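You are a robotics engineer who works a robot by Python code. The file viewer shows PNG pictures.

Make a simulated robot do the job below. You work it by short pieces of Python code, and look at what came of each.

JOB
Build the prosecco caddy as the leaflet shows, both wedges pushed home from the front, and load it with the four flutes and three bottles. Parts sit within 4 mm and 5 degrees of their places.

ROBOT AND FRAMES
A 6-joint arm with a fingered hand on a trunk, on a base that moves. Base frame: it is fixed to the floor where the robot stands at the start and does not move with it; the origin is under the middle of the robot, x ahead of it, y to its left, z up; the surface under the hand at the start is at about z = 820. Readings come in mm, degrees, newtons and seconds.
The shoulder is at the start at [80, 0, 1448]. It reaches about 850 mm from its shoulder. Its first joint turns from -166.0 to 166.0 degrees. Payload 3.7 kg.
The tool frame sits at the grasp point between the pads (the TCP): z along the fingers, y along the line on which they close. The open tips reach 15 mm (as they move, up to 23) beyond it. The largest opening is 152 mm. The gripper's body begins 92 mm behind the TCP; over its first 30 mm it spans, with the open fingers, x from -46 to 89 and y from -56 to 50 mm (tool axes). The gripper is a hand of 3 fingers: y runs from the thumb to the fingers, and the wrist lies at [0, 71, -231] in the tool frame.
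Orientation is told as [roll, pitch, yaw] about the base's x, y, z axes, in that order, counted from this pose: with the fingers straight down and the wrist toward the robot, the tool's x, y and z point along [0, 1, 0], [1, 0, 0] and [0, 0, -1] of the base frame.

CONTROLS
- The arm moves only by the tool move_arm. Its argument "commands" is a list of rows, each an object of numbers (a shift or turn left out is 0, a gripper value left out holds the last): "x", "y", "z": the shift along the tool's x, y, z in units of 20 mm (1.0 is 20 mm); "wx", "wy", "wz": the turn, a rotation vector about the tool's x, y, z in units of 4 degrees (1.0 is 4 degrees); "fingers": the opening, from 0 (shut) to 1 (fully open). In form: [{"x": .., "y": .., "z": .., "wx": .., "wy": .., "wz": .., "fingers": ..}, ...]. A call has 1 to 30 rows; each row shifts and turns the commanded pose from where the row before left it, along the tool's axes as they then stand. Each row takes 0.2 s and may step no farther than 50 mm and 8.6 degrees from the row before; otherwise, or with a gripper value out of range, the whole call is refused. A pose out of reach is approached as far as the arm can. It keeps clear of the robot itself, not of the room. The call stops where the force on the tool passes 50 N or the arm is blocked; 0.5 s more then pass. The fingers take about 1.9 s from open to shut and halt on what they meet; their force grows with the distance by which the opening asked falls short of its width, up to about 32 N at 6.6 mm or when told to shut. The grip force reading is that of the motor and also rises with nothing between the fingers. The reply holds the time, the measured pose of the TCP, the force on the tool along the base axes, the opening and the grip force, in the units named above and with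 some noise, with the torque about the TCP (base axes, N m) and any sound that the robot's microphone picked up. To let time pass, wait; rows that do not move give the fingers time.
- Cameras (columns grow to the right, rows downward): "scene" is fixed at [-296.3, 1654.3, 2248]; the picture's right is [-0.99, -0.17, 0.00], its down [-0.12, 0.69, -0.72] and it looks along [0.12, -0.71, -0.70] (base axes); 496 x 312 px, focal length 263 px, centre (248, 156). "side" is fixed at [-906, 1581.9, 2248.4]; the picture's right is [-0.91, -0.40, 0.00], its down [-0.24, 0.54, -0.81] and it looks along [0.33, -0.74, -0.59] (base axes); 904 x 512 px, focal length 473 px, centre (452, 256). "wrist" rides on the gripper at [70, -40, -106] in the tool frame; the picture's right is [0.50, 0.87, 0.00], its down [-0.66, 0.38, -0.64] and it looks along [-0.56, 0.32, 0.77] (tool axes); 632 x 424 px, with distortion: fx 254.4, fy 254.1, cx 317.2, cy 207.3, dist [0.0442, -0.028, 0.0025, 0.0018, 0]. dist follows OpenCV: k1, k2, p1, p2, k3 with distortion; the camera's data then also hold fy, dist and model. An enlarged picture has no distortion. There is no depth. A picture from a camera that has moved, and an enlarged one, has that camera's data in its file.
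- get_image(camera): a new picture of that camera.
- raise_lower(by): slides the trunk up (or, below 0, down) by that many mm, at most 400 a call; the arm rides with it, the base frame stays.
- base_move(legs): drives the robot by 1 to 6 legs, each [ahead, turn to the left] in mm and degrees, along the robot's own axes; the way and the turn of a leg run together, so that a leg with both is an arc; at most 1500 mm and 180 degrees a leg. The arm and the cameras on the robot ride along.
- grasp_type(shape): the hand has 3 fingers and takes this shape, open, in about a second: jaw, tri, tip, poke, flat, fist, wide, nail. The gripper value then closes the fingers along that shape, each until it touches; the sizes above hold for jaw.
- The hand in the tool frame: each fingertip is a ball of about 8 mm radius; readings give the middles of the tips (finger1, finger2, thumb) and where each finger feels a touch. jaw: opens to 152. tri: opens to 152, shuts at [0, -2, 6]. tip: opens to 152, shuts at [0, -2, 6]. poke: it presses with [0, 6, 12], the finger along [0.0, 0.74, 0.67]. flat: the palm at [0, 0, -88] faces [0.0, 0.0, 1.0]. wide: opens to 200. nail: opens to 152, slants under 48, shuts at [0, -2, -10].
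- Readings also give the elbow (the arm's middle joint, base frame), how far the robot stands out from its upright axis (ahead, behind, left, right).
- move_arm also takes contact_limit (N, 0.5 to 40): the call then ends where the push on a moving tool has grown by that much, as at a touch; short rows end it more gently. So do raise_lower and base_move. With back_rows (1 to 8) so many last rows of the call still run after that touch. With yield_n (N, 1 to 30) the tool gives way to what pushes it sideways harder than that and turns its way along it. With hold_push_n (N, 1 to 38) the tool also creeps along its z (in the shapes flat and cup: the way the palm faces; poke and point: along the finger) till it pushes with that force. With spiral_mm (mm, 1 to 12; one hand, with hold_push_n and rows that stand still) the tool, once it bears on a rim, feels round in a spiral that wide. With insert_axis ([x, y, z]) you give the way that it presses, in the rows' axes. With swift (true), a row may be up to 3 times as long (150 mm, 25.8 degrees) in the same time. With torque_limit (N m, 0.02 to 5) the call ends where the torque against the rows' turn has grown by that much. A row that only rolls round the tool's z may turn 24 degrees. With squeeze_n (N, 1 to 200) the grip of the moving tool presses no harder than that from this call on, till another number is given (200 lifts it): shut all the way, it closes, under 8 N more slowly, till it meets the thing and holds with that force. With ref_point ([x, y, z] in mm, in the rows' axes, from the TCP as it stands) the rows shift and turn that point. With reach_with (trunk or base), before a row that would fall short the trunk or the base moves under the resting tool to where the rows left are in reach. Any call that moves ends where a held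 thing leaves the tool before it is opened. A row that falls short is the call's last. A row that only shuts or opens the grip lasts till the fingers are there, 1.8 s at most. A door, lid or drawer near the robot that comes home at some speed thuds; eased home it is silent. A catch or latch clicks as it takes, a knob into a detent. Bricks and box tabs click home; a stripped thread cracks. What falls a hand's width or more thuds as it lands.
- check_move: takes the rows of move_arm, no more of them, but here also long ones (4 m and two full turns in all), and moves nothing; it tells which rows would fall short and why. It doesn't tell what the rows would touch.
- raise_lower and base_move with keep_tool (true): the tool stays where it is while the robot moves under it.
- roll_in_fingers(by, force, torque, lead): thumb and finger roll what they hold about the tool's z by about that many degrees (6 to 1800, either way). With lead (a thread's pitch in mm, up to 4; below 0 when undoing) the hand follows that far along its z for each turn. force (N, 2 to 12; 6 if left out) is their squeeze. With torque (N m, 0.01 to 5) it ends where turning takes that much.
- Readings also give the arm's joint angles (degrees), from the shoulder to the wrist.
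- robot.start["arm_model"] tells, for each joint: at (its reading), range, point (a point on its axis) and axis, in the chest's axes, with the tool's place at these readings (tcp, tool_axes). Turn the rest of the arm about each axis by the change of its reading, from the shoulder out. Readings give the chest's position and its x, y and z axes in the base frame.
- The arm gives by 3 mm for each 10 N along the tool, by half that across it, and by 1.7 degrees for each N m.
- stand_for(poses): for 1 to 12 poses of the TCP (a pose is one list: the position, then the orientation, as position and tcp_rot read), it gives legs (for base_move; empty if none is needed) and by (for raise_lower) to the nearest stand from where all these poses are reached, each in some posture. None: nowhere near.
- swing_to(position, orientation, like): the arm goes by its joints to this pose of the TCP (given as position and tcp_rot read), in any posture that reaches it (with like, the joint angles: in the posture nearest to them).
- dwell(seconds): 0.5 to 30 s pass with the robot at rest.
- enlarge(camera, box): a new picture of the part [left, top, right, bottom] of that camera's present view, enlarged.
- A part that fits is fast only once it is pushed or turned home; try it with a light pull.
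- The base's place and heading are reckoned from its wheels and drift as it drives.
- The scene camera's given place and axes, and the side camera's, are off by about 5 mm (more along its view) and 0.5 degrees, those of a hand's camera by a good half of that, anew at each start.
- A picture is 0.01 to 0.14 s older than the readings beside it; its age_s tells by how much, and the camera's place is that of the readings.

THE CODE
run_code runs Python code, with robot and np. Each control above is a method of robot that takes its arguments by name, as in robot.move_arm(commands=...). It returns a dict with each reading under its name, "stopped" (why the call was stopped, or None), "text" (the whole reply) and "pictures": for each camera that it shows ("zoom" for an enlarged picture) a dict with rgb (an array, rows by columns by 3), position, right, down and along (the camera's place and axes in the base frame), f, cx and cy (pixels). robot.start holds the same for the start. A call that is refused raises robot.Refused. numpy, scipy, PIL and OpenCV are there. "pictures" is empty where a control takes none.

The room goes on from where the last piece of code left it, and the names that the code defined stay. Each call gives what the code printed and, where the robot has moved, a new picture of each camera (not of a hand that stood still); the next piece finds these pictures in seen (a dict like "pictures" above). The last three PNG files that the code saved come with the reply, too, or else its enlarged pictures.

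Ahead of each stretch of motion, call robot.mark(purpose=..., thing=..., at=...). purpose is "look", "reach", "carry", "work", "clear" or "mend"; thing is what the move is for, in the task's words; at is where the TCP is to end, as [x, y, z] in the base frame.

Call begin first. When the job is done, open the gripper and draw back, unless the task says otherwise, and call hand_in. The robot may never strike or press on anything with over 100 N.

Request:
begin()

```text
The code runs in /workdir/runs/start0.
time_s: 0.0
position: [474.1, -233.4, 923.1]
tcp_rot: [0.0, 0.0, 0.0]
wrist_force: [0.3, 0.1, 0.2]
ft_torque: [0.0, -0.02, 0.0]
width: 152.0
grip_force: 0.0
shape: jaw
fingertips: [[72.7, 41.8, 5.6], [-73.2, 42.2, 5.6], [0.7, -83.7, 5.8]]
joint angles: [26.6, 45.9, 0.0, 33.6, -18.5, -115.2, -29.1]
elbow: [319.2, -121.1, 1234.9]
trunk travel left (down, up): [-809.0, 31.0]
robot x, y, heading: [-0.1, 0.8, -0.1]
stands out: [606.0, 268.0, 304.0, 318.0]
chest position: [1.3, -0.5, 1448.1]
chest axes: [[1.0, 0.0, 0.0], [0.0, 1.0, 0.0001], [0.0, -0.0001, 1.0]]
at 0 s; pictures: scene, wrist, side
```

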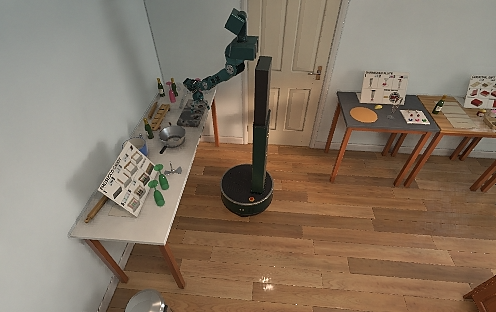

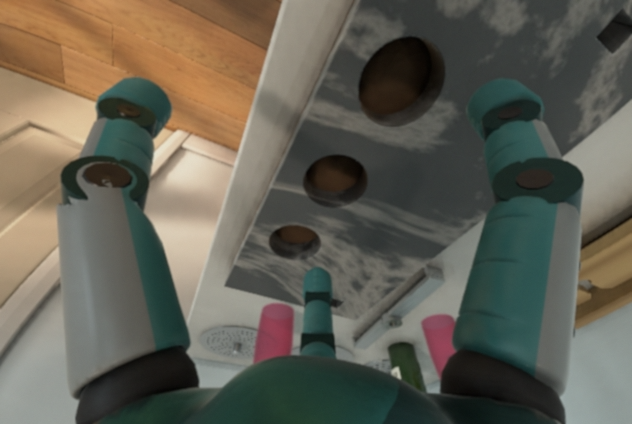

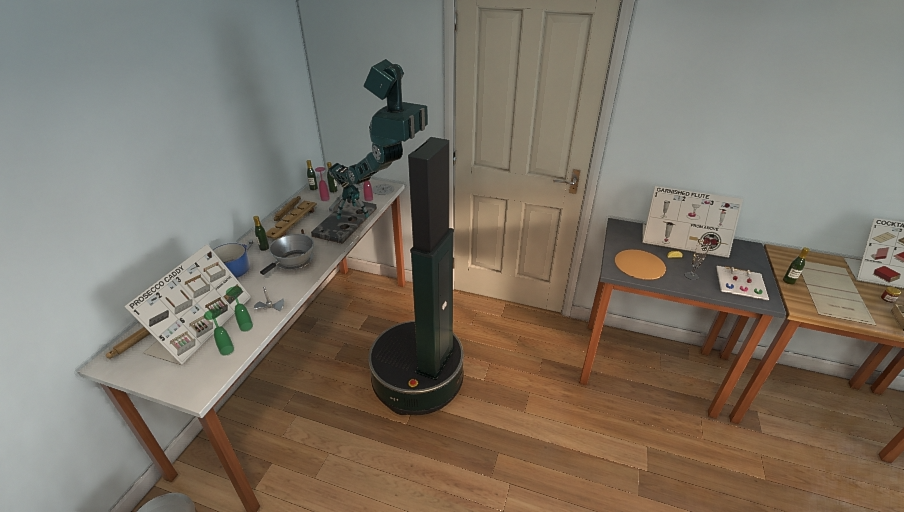

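```python
from PIL import Image
print(robot.start.keys())
print(robot.start['arm_model'])
r=robot.enlarge(camera="side", box=[115,235,265,375])
print(r['text'])
p=r['pictures']['zoom']; print({k:(v if k!='rgb' else v.shape) for k,v in p.items()})
Image.fromarray(p['rgb']).save('z1.png')
r=robot.enlarge(camera="side", box=[260,145,410,265])
Image.fromarray(r['pictures']['zoom']['rgb']).save('z2.png')
r=robot.enlarge(camera="scene", box=[90,130,170,225])
Image.fromarray(r['pictures']['zoom']['rgb']).save('z3.png')
```

```text
dict_keys(['stopped', 'text', 'time_s', 'position', 'tcp_rot', 'wrist_force', 'ft_torque', 'width', 'grip_force', 'shape', 'fingertips', 'joint angles', 'elbow', 'trunk travel left (down, up)', 'robot x, y, heading', 'stands out', 'chest position', 'chest axes', 'pictures', 'arm_model'])
{'at': [26.61, 45.86, 0.0, 33.63, -18.55, -115.17, -29.12], 'range': [[-164.0, 164.0], [-66.0, 124.0], [0.0, 0.0], [2.0, 147.0], [-164.0, 164.0], [-115.0, 55.0], [-172.0, 172.0]], 'point': [[79.9, 0.1, 98.3], [79.9, 0.1, 0.1], [145.6, -32.8, -71.2], [320.8, -120.5, -212.4], [388.7, -154.6, -262.2], [545.1, -232.9, -294.7], [500.1, -232.9, -348.3]], 'axis': [[0.0, -0.0001, -1.0], [-0.4479, -0.8941, 0.0001], [0.0, 0.0, 0.0], [-0.4479, -0.8941, 0.0001], [0.8791, -0.4404, -0.1824], [-0.3728, -0.8736, 0.3128], [-0.6427, -0.0001, -0.7661]], 'slides': [False, False, False, False, False, False, False], 'tcp': [474.4, -232.9, -525.2], 'tool_axes': [[0.0, 1.0, 0.0], [1.0, 0.0, 0.0001], [0.0001, 0.0, -1.0]]}
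3.66 times; it has an f, cx and cy of its own
{'position': array([-906. , 1581.9, 2248.4]), 'right': array([-0.9148, -0.4039,  0.    ]), 'down': array([-0.2373,  0.5373, -0.8093]), 'along': array([ 0.3269, -0.7403, -0.5874]), 'f': 1728.2, 'cx': 1410.2, 'cy': 76.8, 'age_s': 0.044, 'rgb': (512, 904, 3)}
at 0 s; pictures: z1.png, z2.png, z3.png
```

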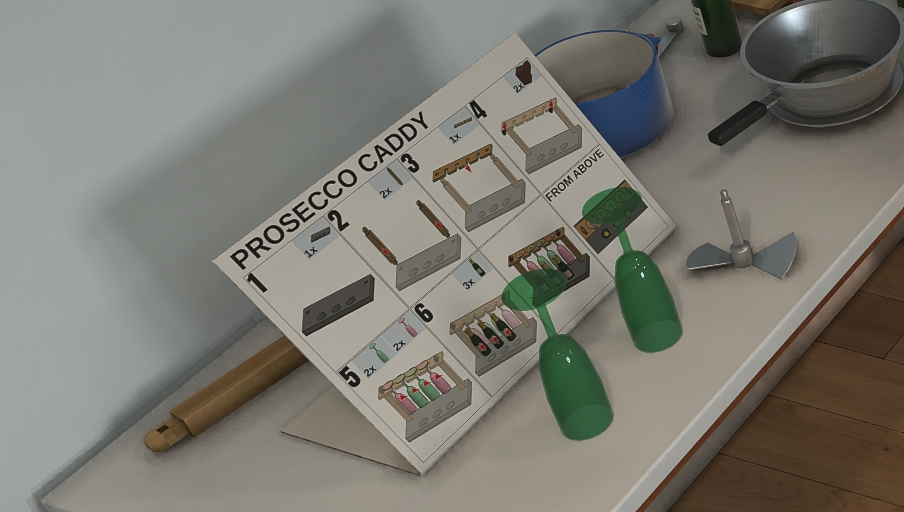

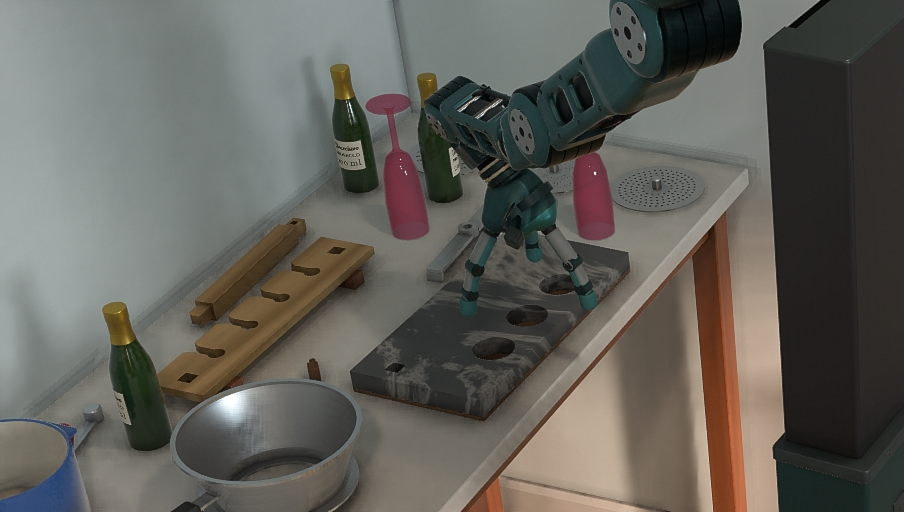

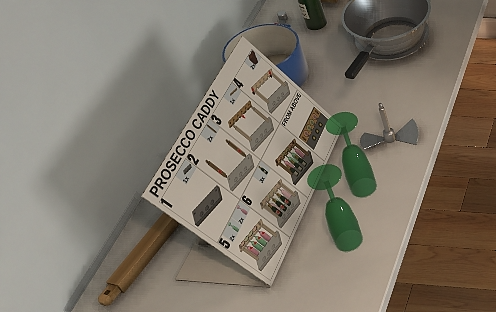

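```python
import cv2
def zoom(cam,box,name=None,scale=1):
    r=robot.enlarge(camera=cam, box=box)
    p=r['pictures']['zoom']
    if name:
        im=Image.fromarray(p['rgb'])
        if scale!=1: im=im.resize((int(im.width*scale),int(im.height*scale)),Image.LANCZOS)
        im.save(name)
    return p
def ray(p,u,v):
    d=p['along']+p['right']*(u-p['cx'])/p['f']+p['down']*(v-p['cy'])/p.get('fy',p['f'])
    return d/np.linalg.norm(d)
def proj(p,X):
    X=np.asarray(X,float)-p['position']
    z=X@p['along']
    return np.stack([p['cx']+p['f']*(X@p['right'])/z,p['cy']+p['f']*(X@p['down'])/z],-1)
def onz(p,u,v,z):
    d=ray(p,u,v); t=(z-p['position'][2])/d[2]; return p['position']+t*d
Z1=p
cs=[(213,262),(515,33),(676,226),(424,473)]
rays=[Z1['position']+2000*ray(Z1,*c) for c in cs]
# mosaic of 6x zooms
acc=np.zeros((1400,2000,3));wt=np.zeros((1400,2000,1))
for box in [[120,240,270,325],[120,285,270,370],[120,262,270,347]]*2:
    q=zoom('side',box)
    src=proj(q,np.array(rays)).astype(np.float32)
    H=cv2.getPerspectiveTransform(src,np.float32([[0,0],[2000,0],[2000,1400],[0,1400]]))
    acc+=cv2.warpPerspective(q['rgb'].astype(np.float32),H,(2000,1400),flags=cv2.INTER_CUBIC)
    wt[...,0]+=cv2.warpPerspective(np.ones(q['rgb'].shape[:2],np.float32),H,(2000,1400))
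im=np.clip(acc/np.maximum(wt,1e-3)*1.4,0,255).astype(np.uint8)
Image.fromarray(im).save('leaf.png')
print(q['f'])
```

```text
2846.5
at 0 s; pictures: leaf.png
```

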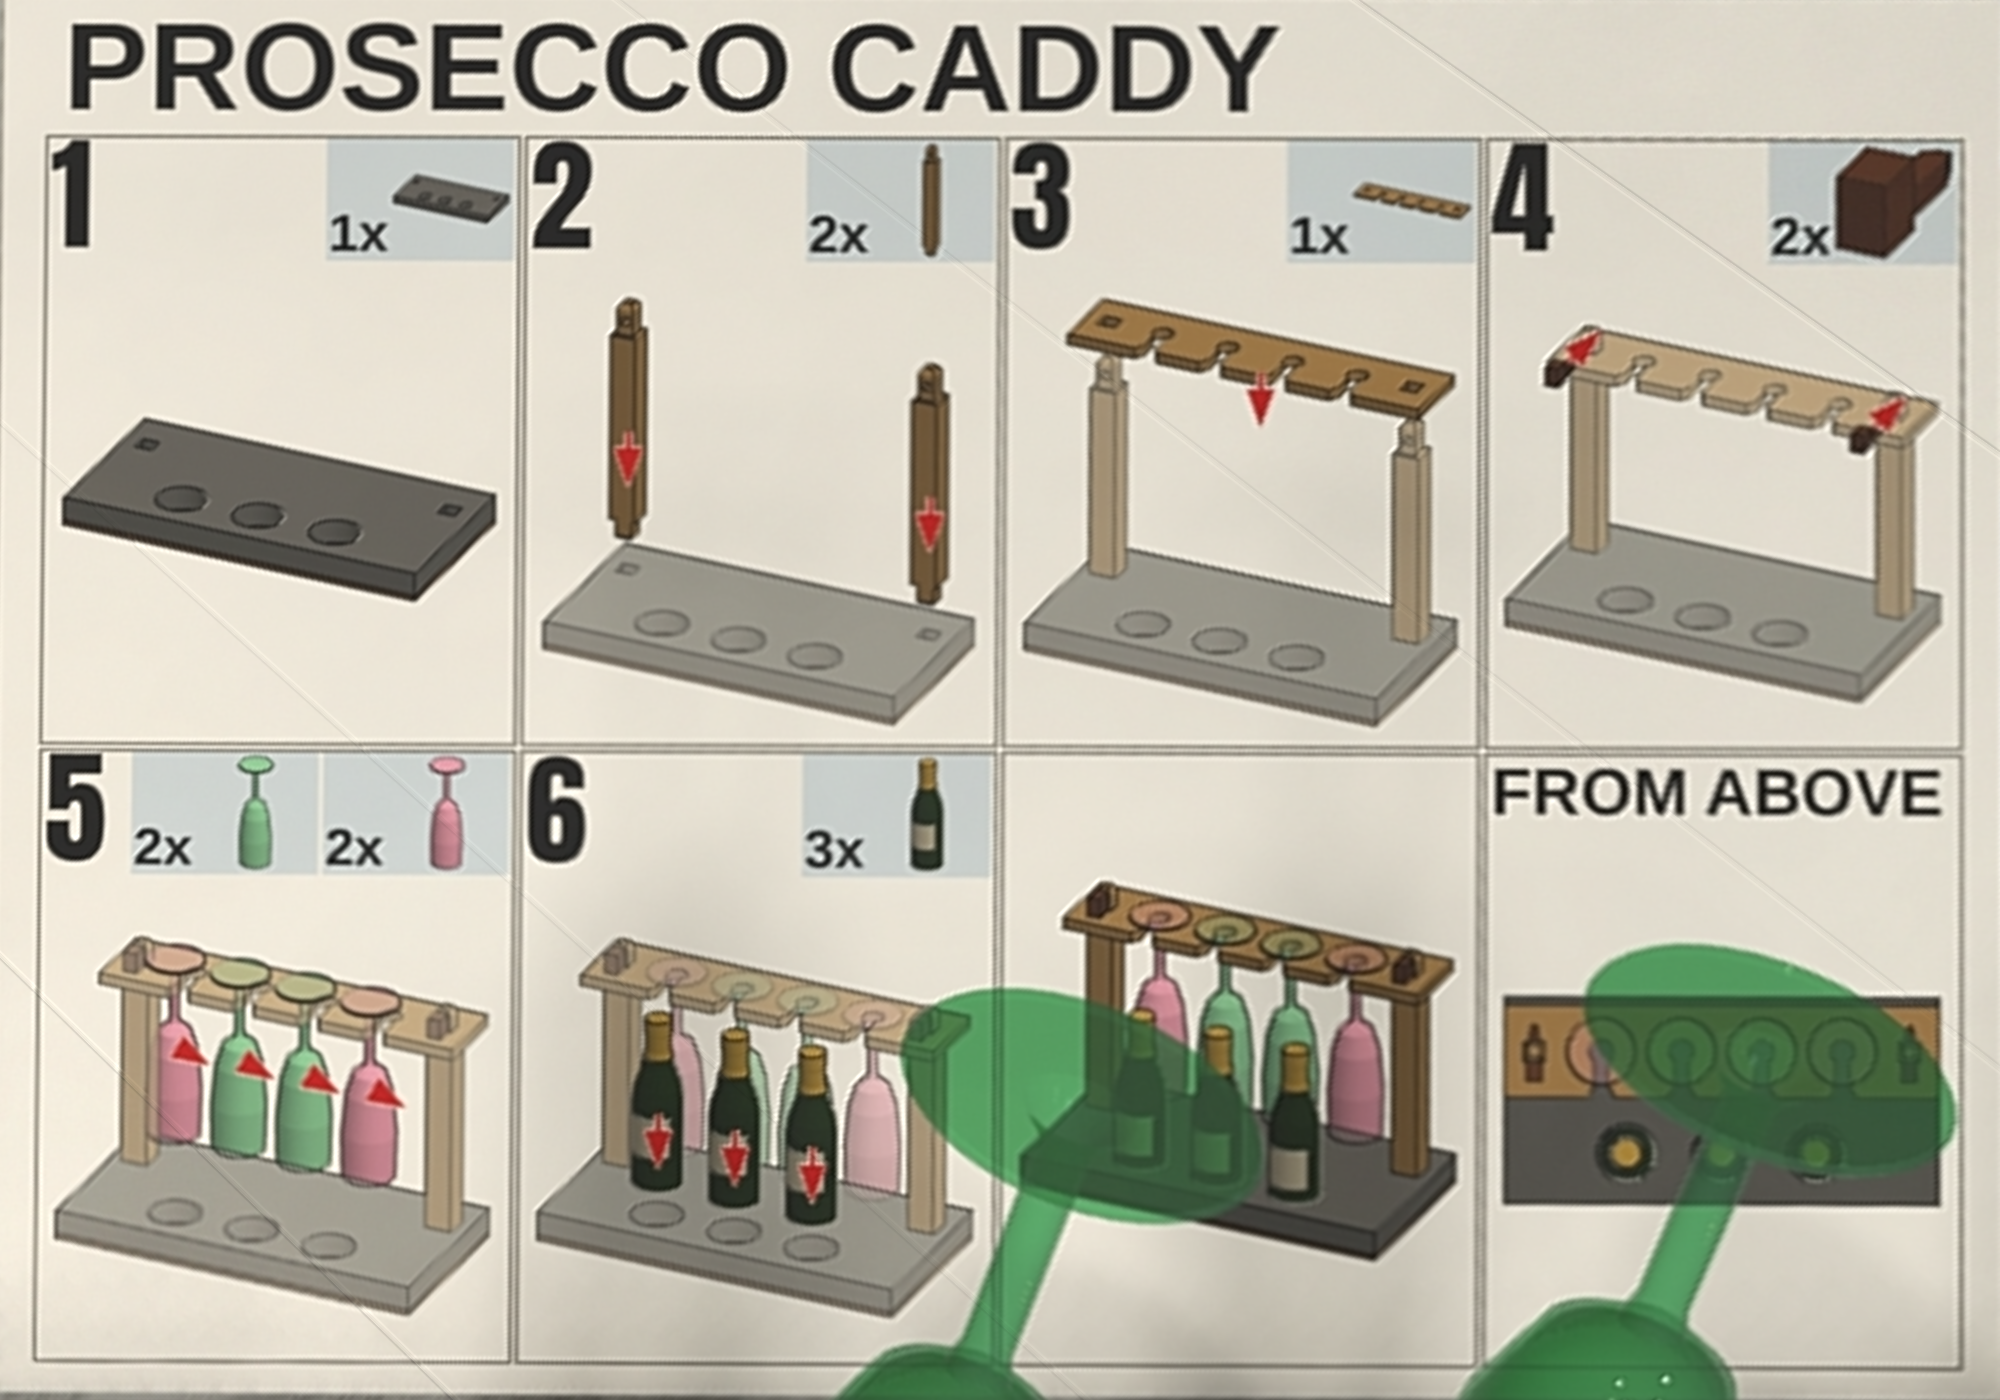

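```python
def zavg(cam,box,name=None,scale=1,n=4,gain=1.3):
    ps=[zoom(cam,box) for i in range(n)]
    p=dict(ps[0]); p['rgb']=np.clip(np.mean([q['rgb'].astype(np.float32) for q in ps],0)*gain,0,255).astype(np.uint8)
    if name:
        im=Image.fromarray(p['rgb'])
        if scale!=1: im=im.resize((int(im.width*scale),int(im.height*scale)),Image.LANCZOS)
        im.save(name)
    return p
A=zavg('side',[255,185,345,245],'a.png',2)
B=zavg('scene',[135,70,215,135],'b.png',3)
C=zavg('side',[95,315,175,370],'c.png',2)
for q in (A,B,C): print(q['f'],q['cx'],q['cy'],q['rgb'].shape)
```

```text
4032.5 1749.1 605.9 (512, 904, 3)
1260.9 598.4 412.8 (312, 496, 3)
4399.1 3403.0 -549.2 (512, 904, 3)
at 0 s; pictures: a.png, b.png, c.png
```

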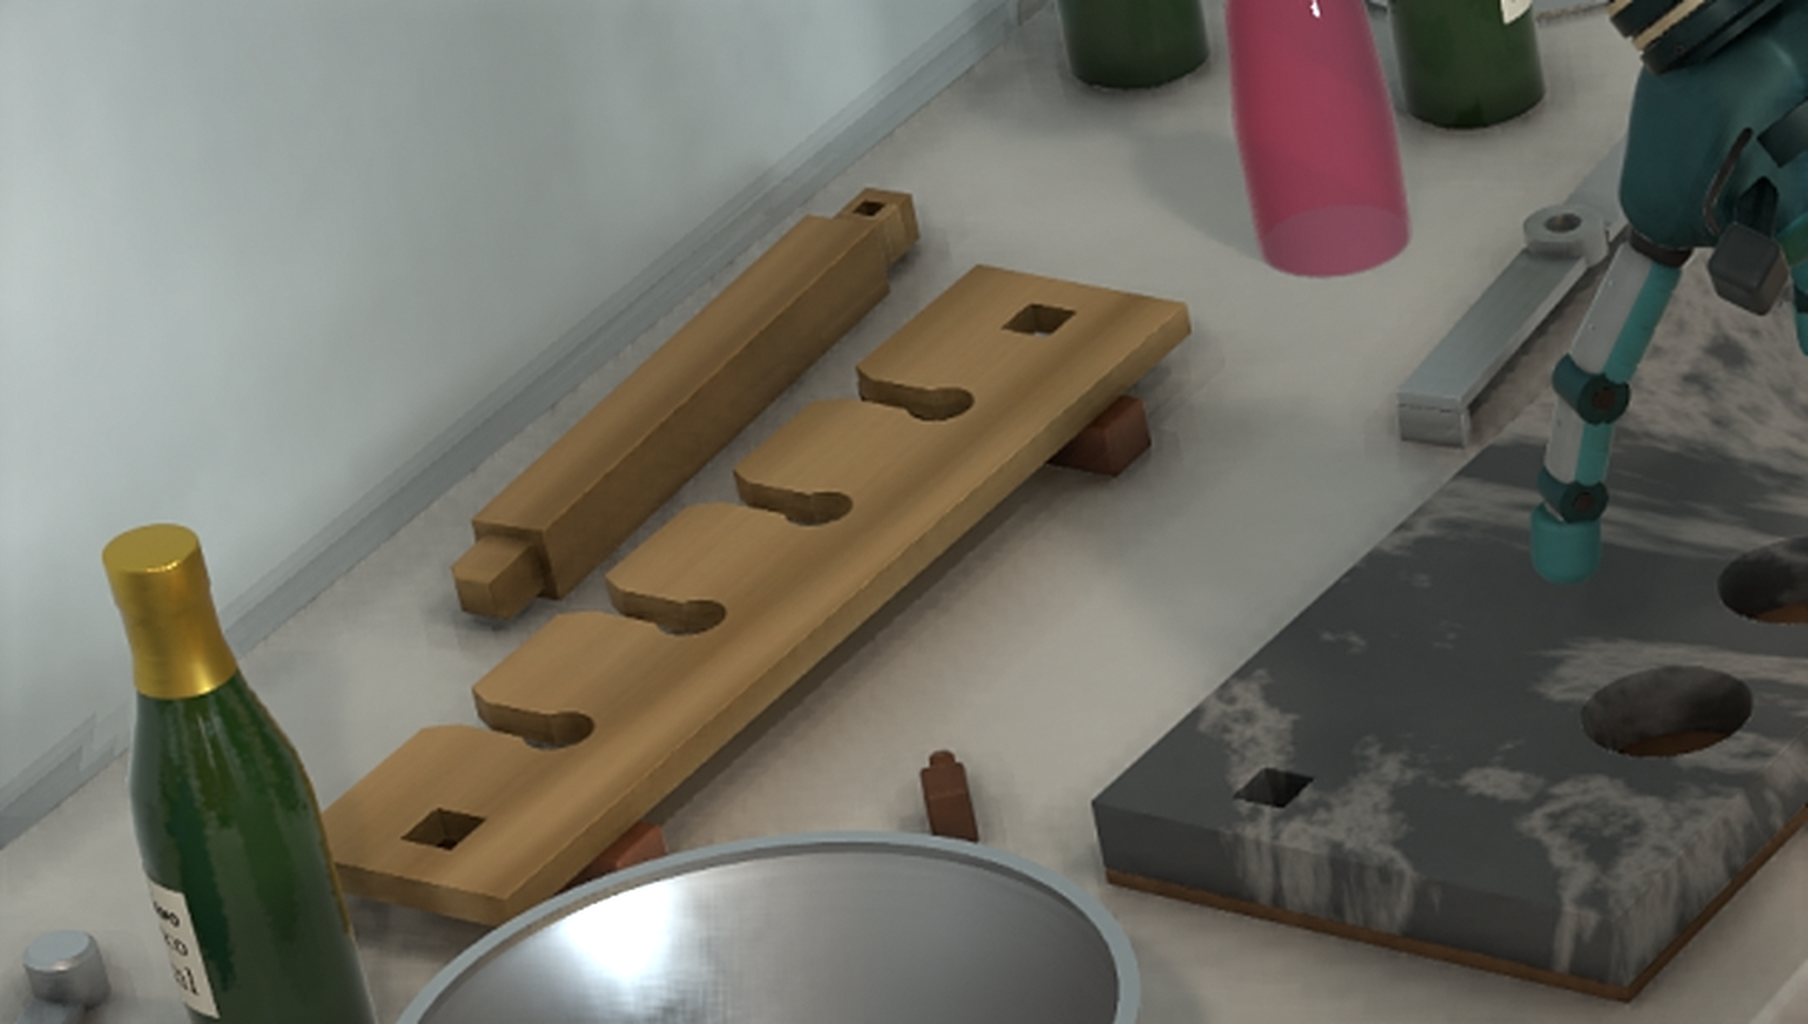

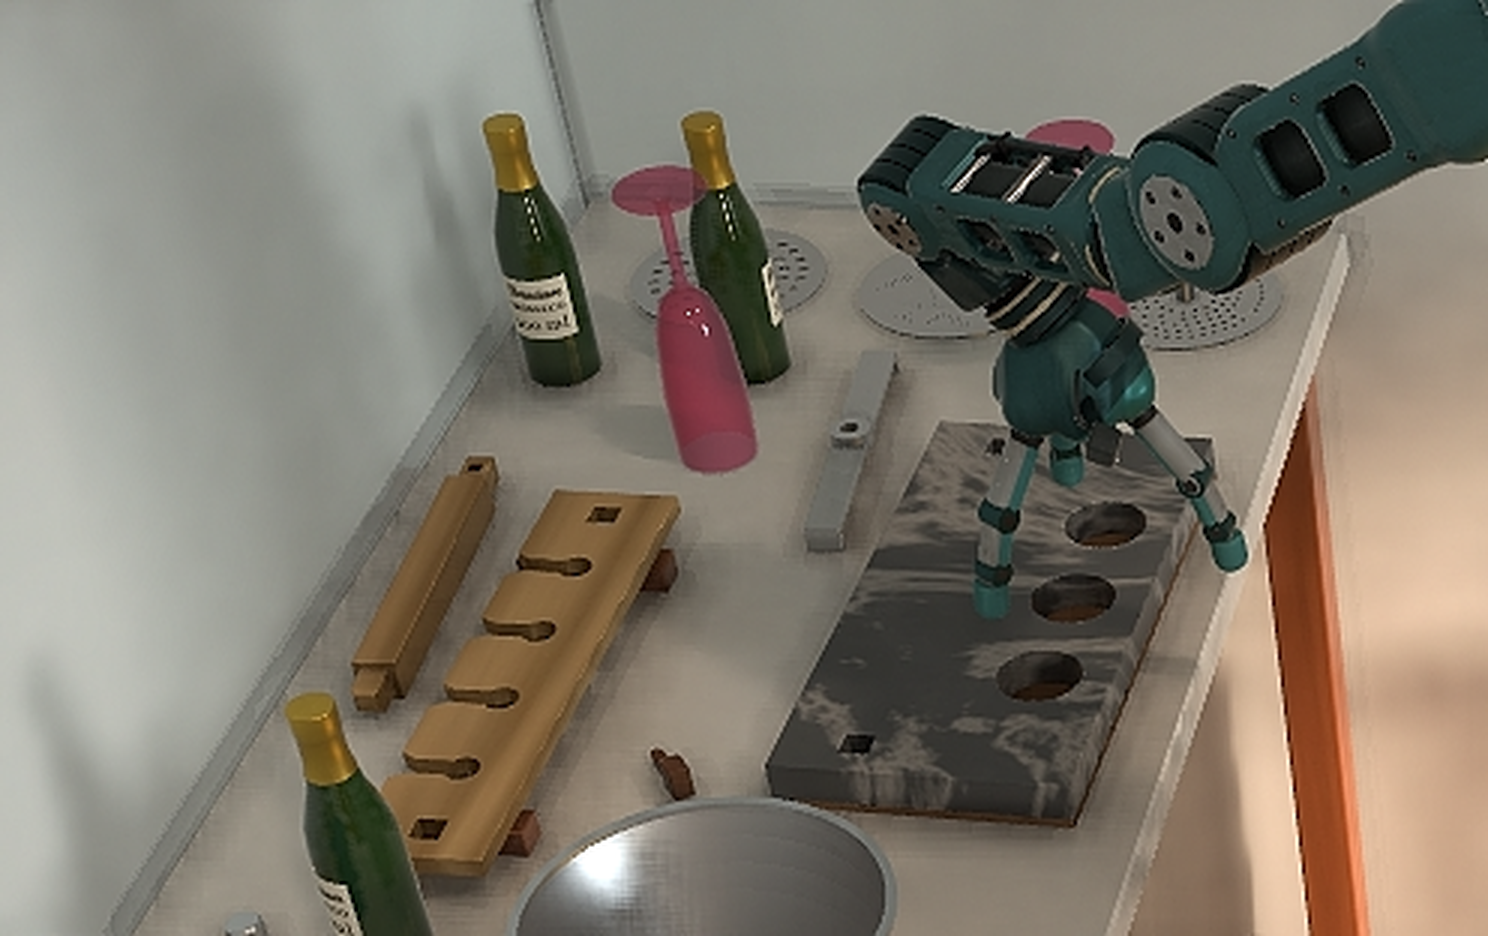

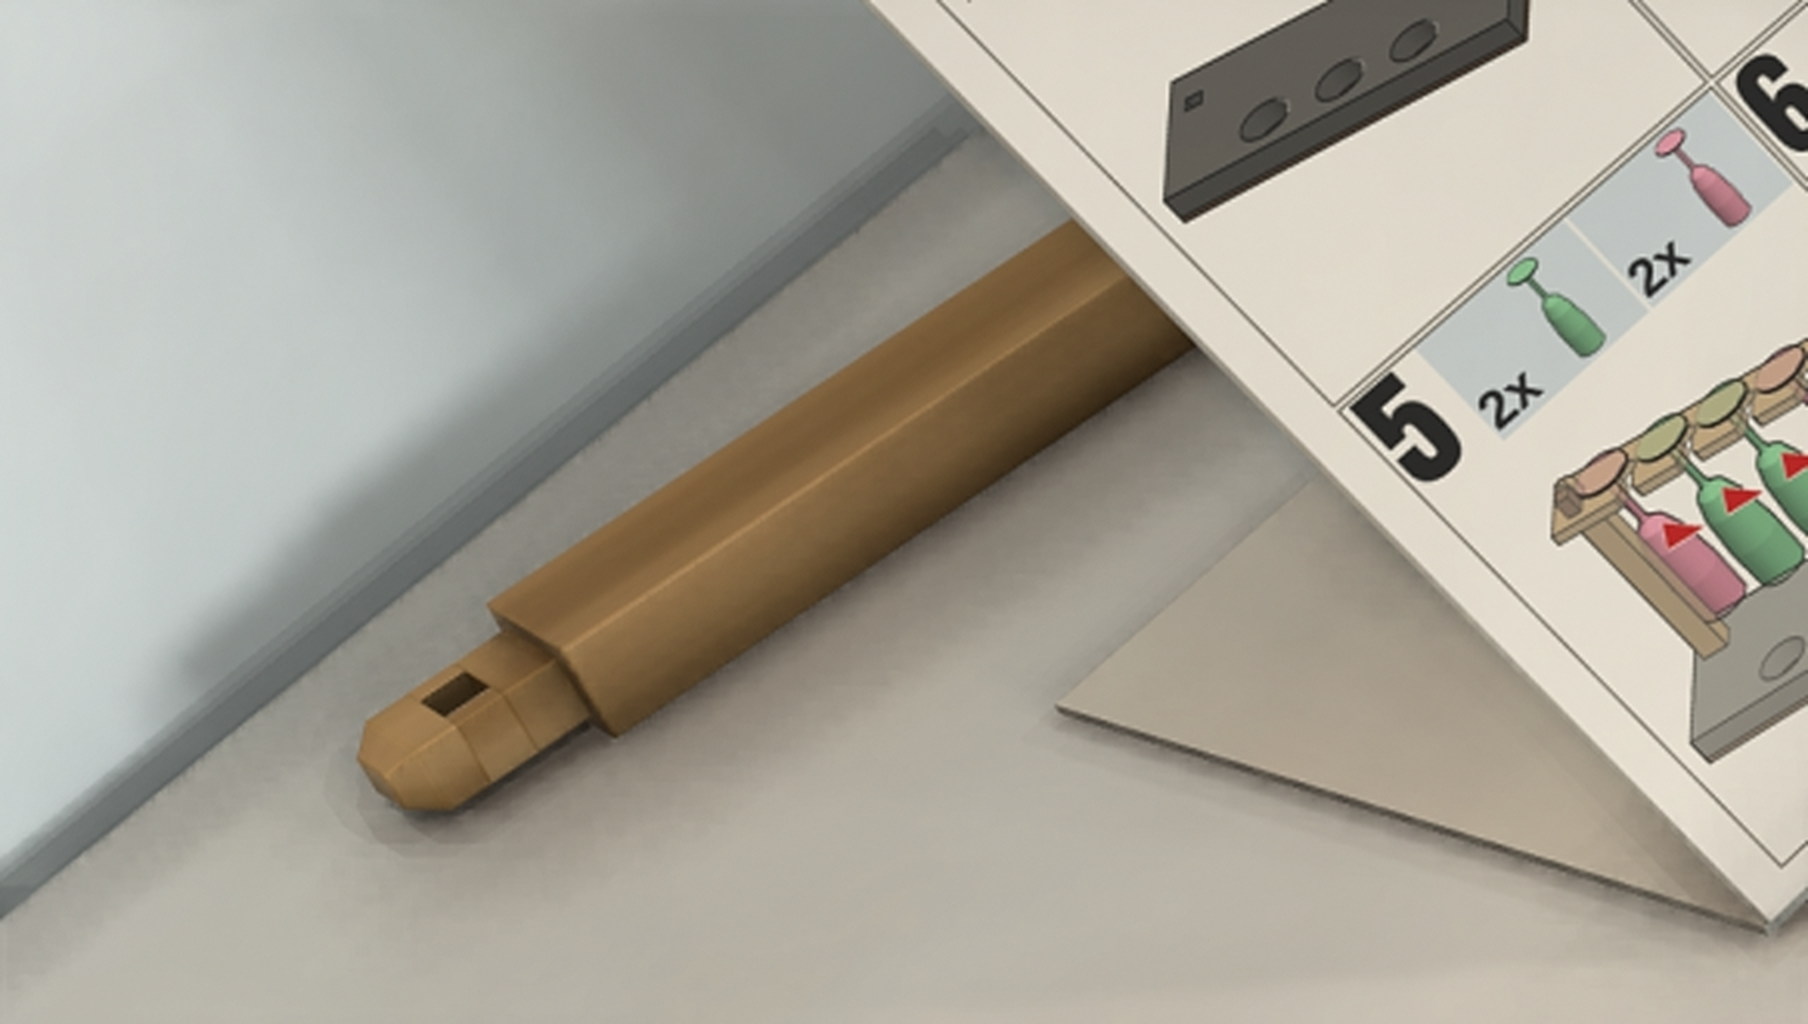

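```python
D=zavg('side',[200,205,330,310],'a.png',2)
E=zavg('scene',[110,115,200,185],'b.png',3)
F=zavg('scene',[65,165,190,250],'c.png',3)
for q in (D,E,F): print(q['f'],q['cx'],q['cy'],q['rgb'].shape)
```

```text
2304.3 1363.8 248.7 (512, 904, 3)
1170.8 662.5 182.7 (312, 496, 3)
964.2 690.3 -33.0 (312, 496, 3)
at 0 s; pictures: a.png, b.png, c.png
```

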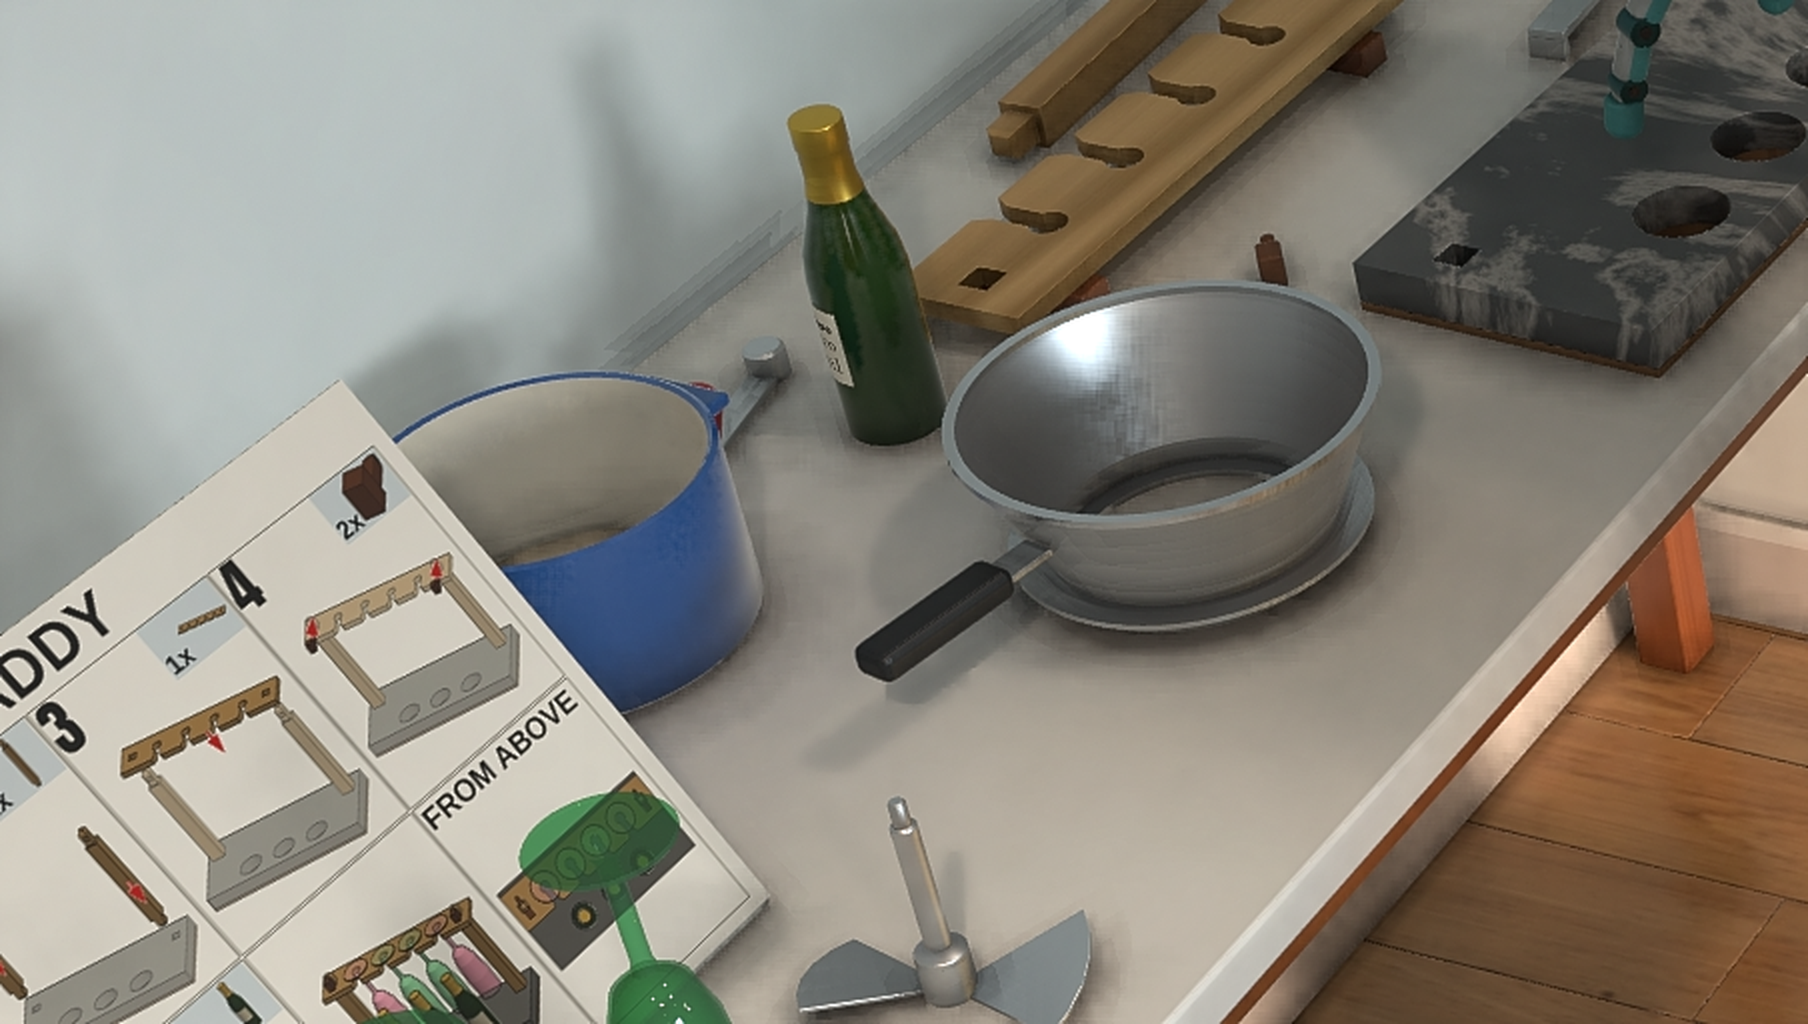

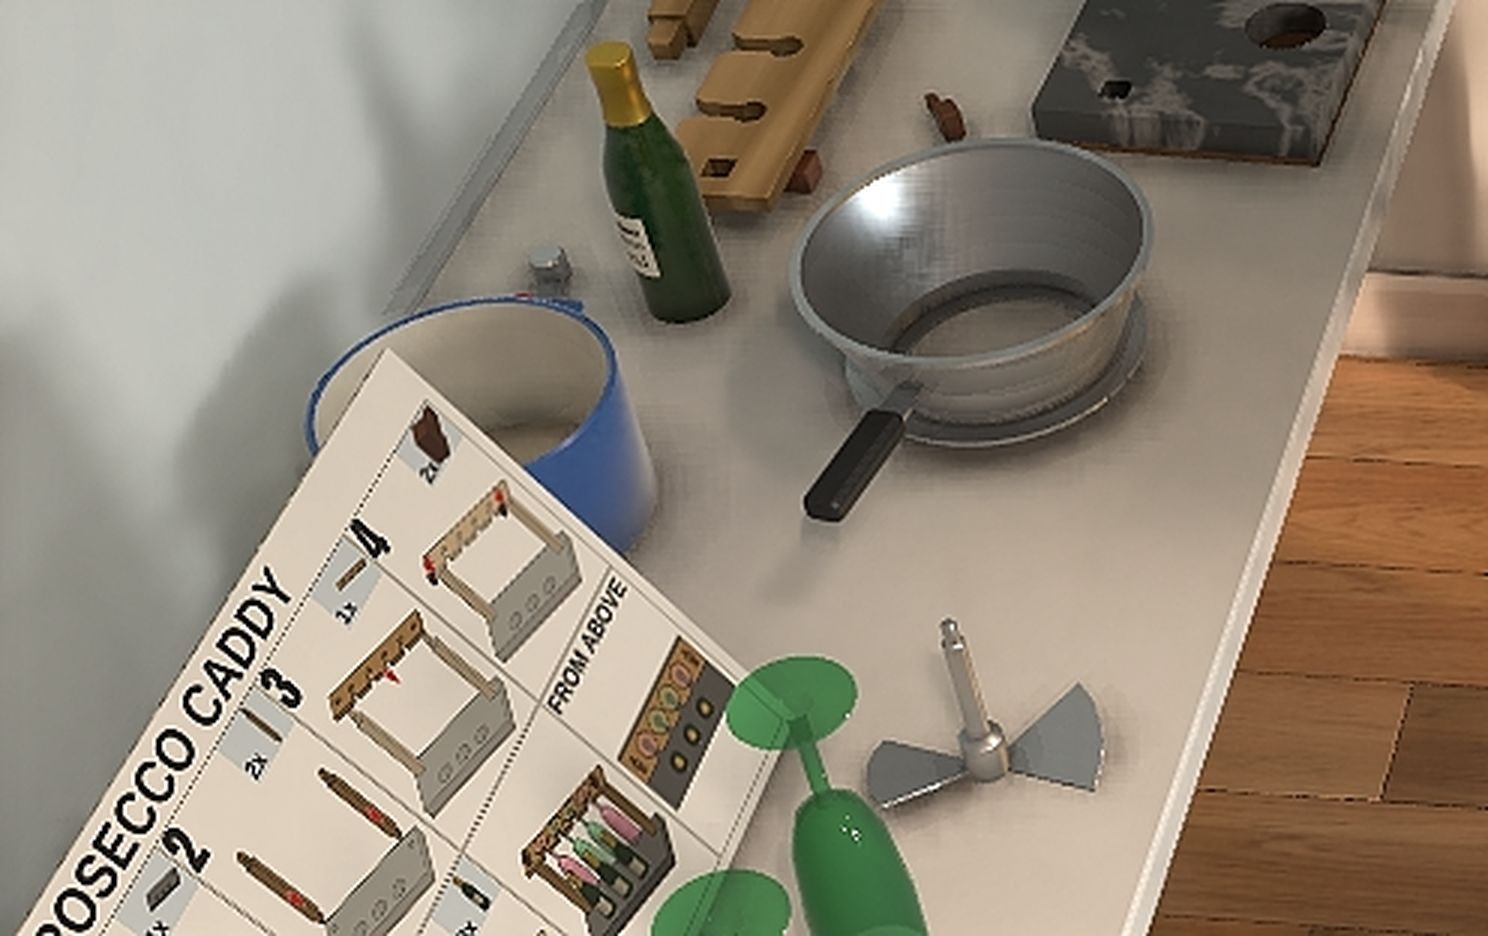

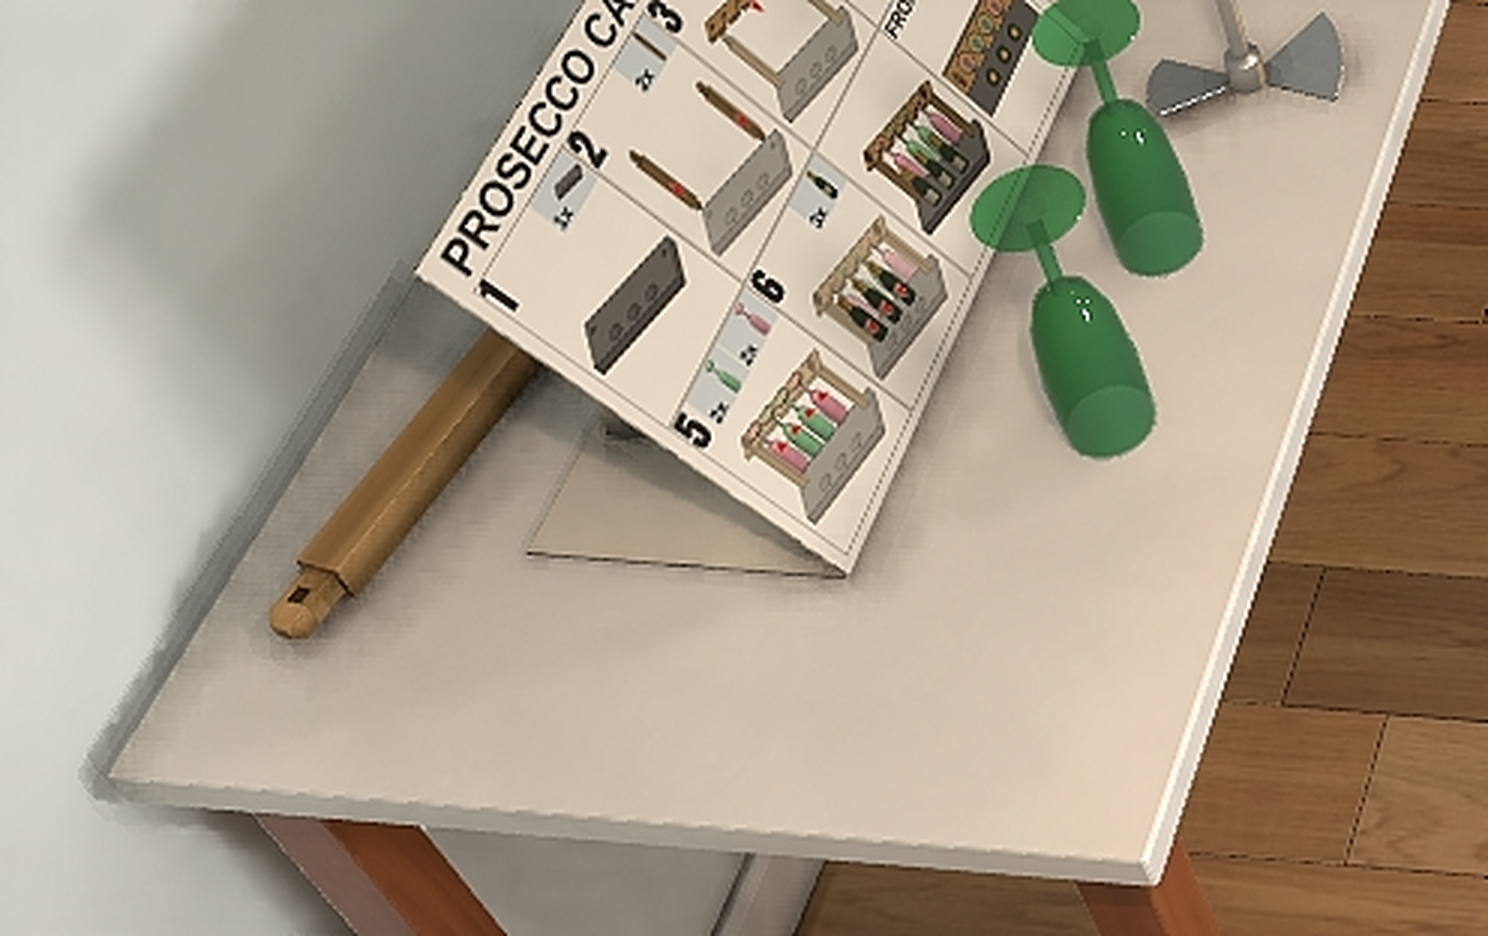

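```python
def tri(obs):
    M=np.zeros((3,3));b=np.zeros(3)
    for p,u,v in obs:
        d=ray(p,u,v);P=np.eye(3)-np.outer(d,d);M+=P;b+=P@p['position']
    X=np.linalg.solve(M,b)
    res=[np.linalg.norm(np.cross(X-p['position'],ray(p,u,v))) for p,u,v in obs]
    return X,res
np.set_printoptions(precision=1,suppress=True,linewidth=160)
pts={'base BL top':((1093,802),(768,765)),'base FL bot':((1629,1001),(1076,826)),'base holeL':((1273,788),(856,744)),
'rail holeR':((1039,319),(603,514)),'rail holeL':((444,829),(428,828)),'post1 hole':((869,208),(477,467)),
'rail c1':((979,265),(555,491)),'rail c2':((1187,303),(678,496)),'rail c3':((503,899),(483,861)),
'post1 sh a':((473,522),(353,663)),'post1 sh b':((543,531),(394,665)),'bottleA top':((152,548),(310,706)),'well L':((1667,711),(1040,676)),'pink1 rim':((1334,240),(720,450)),'wedge tip':((941,755),(657,751))}
for k,(a,b) in pts.items():
    X,res=tri([(A,a[0]/2,a[1]/2),(B,b[0]/3,b[1]/3)]);print(k,X,np.round(res,1))
for k,(a,b) in {'post2 hole':((455,695),(298,595)),'post2 sh':((488,605),(298,563)),'leaf foot':((1056,709),(527,552)),'leaf c':((1768,925),(846,573))}.items():
    X,res=tri([(C,a[0]/2,a[1]/2),(F,b[0]/3,b[1]/3)]);print(k,X,np.round(res,1))
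def ortho(ps,z,xr,yr,s):
    # picture: up=+x, left=+y
    xs=np.arange(xr[1],xr[0],-1/s);ys=np.arange(yr[1],yr[0],-1/s)
    X,Y=np.meshgrid(xs,ys,indexing='ij');P=np.stack([X,Y,np.full_like(X,z)],-1)
    out=np.zeros(X.shape+(3,),np.uint8)
    for p in ps:
        uv=(proj(p,P)-0.5).astype(np.float32)
        h,w=p['rgb'].shape[:2]
        m=(uv[...,0]>0)&(uv[...,0]<w-1)&(uv[...,1]>0)&(uv[...,1]<h-1)&(((P-p['position'])@p['along'])>0)
        im=cv2.remap(p['rgb'],uv[...,0],uv[...,1],cv2.INTER_CUBIC)
        out[m]=im[m]
    return out
def grid(im,xr,yr,s,step=100,col=(255,255,0)):
    im=im.copy()
    for x in range(int(np.ceil(xr[0]/step))*step,int(xr[1])+1,step):
        r=int(round((xr[1]-x)*s));cv2.line(im,(0,r),(12,r),col,1);cv2.putText(im,str(x),(14,r+4),0,0.45,col,1)
        for y in range(int(np.ceil(yr[0]/step))*step,int(yr[1])+1,step):
            c=int(round((yr[1]-y)*s));cv2.drawMarker(im,(c,r),col,cv2.MARKER_CROSS,7,1)
    for y in range(int(np.ceil(yr[0]/step))*step,int(yr[1])+1,step):
        c=int(round((yr[1]-y)*s));cv2.putText(im,str(y),(c-14,14),0,0.45,col,1)
    return im
SS=[zavg('side',[x,y,x+150,y+85],n=2) for x,y in [(70,340),(70,270),(170,330),(170,260),(200,190),(270,220),(270,150)]]
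SC=[zavg('scene',[x,y,x+90,y+56],n=2) for x,y in [(60,200),(110,200),(70,155),(120,155),(110,110),(140,110),(140,65)]]
xr=(330,1030);yr=(-820,1120)
Image.fromarray(grid(ortho(SS,820,xr,yr,1),xr,yr,1)).save('a.png')
Image.fromarray(grid(ortho(SC,820,xr,yr,1),xr,yr,1)).save('b.png')
```

```text
base BL top [600.9 -10.3 900. ] [3.3 3.3]
base FL bot [422.6 -26.7 865.5] [3.3 3.3]
base holeL [559.3 -43.3 896.3] [3.4 3.4]
rail holeR [ 796.8 -238.9  904.1] [3.7 3.7]
rail holeL [771.5  81.8 900.9] [2.7 2.7]
post1 hole [ 900.4 -280.1  902. ] [4. 4.]
rail c1 [ 838.1 -260.   903.9] [4.3 4.3]
rail c2 [ 757.7 -267.   904.2] [4.1 4.1]
rail c3 [725.6 108.1 903.7] [2.9 2.9]
post1 sh a [884.9 -63.1 901.4] [3.2 3.2]
post1 sh b [860.6 -67.4 900.7] [3.9 3.9]
bottleA top [ 758.5  169.  1051.9] [3. 3.]
well L [ 472.7 -127.6  896.9] [3.9 3.9]
pink1 rim [ 771.2 -360.6  877.9] [3.7 3.7]
wedge tip [686.4 -39.7 877.6] [3.3 3.3]
post2 hole [797.3 965.9 883.9] [0.7 0.7]
post2 sh [802.7 951.2 892.7] [0.1 0.1]
leaf foot [704.9 908.5 862.9] [0.6 0.6]
leaf c [526.8 887.8 856.7] [0.6 0.6]
at 0 s; pictures: a.png, b.png
```

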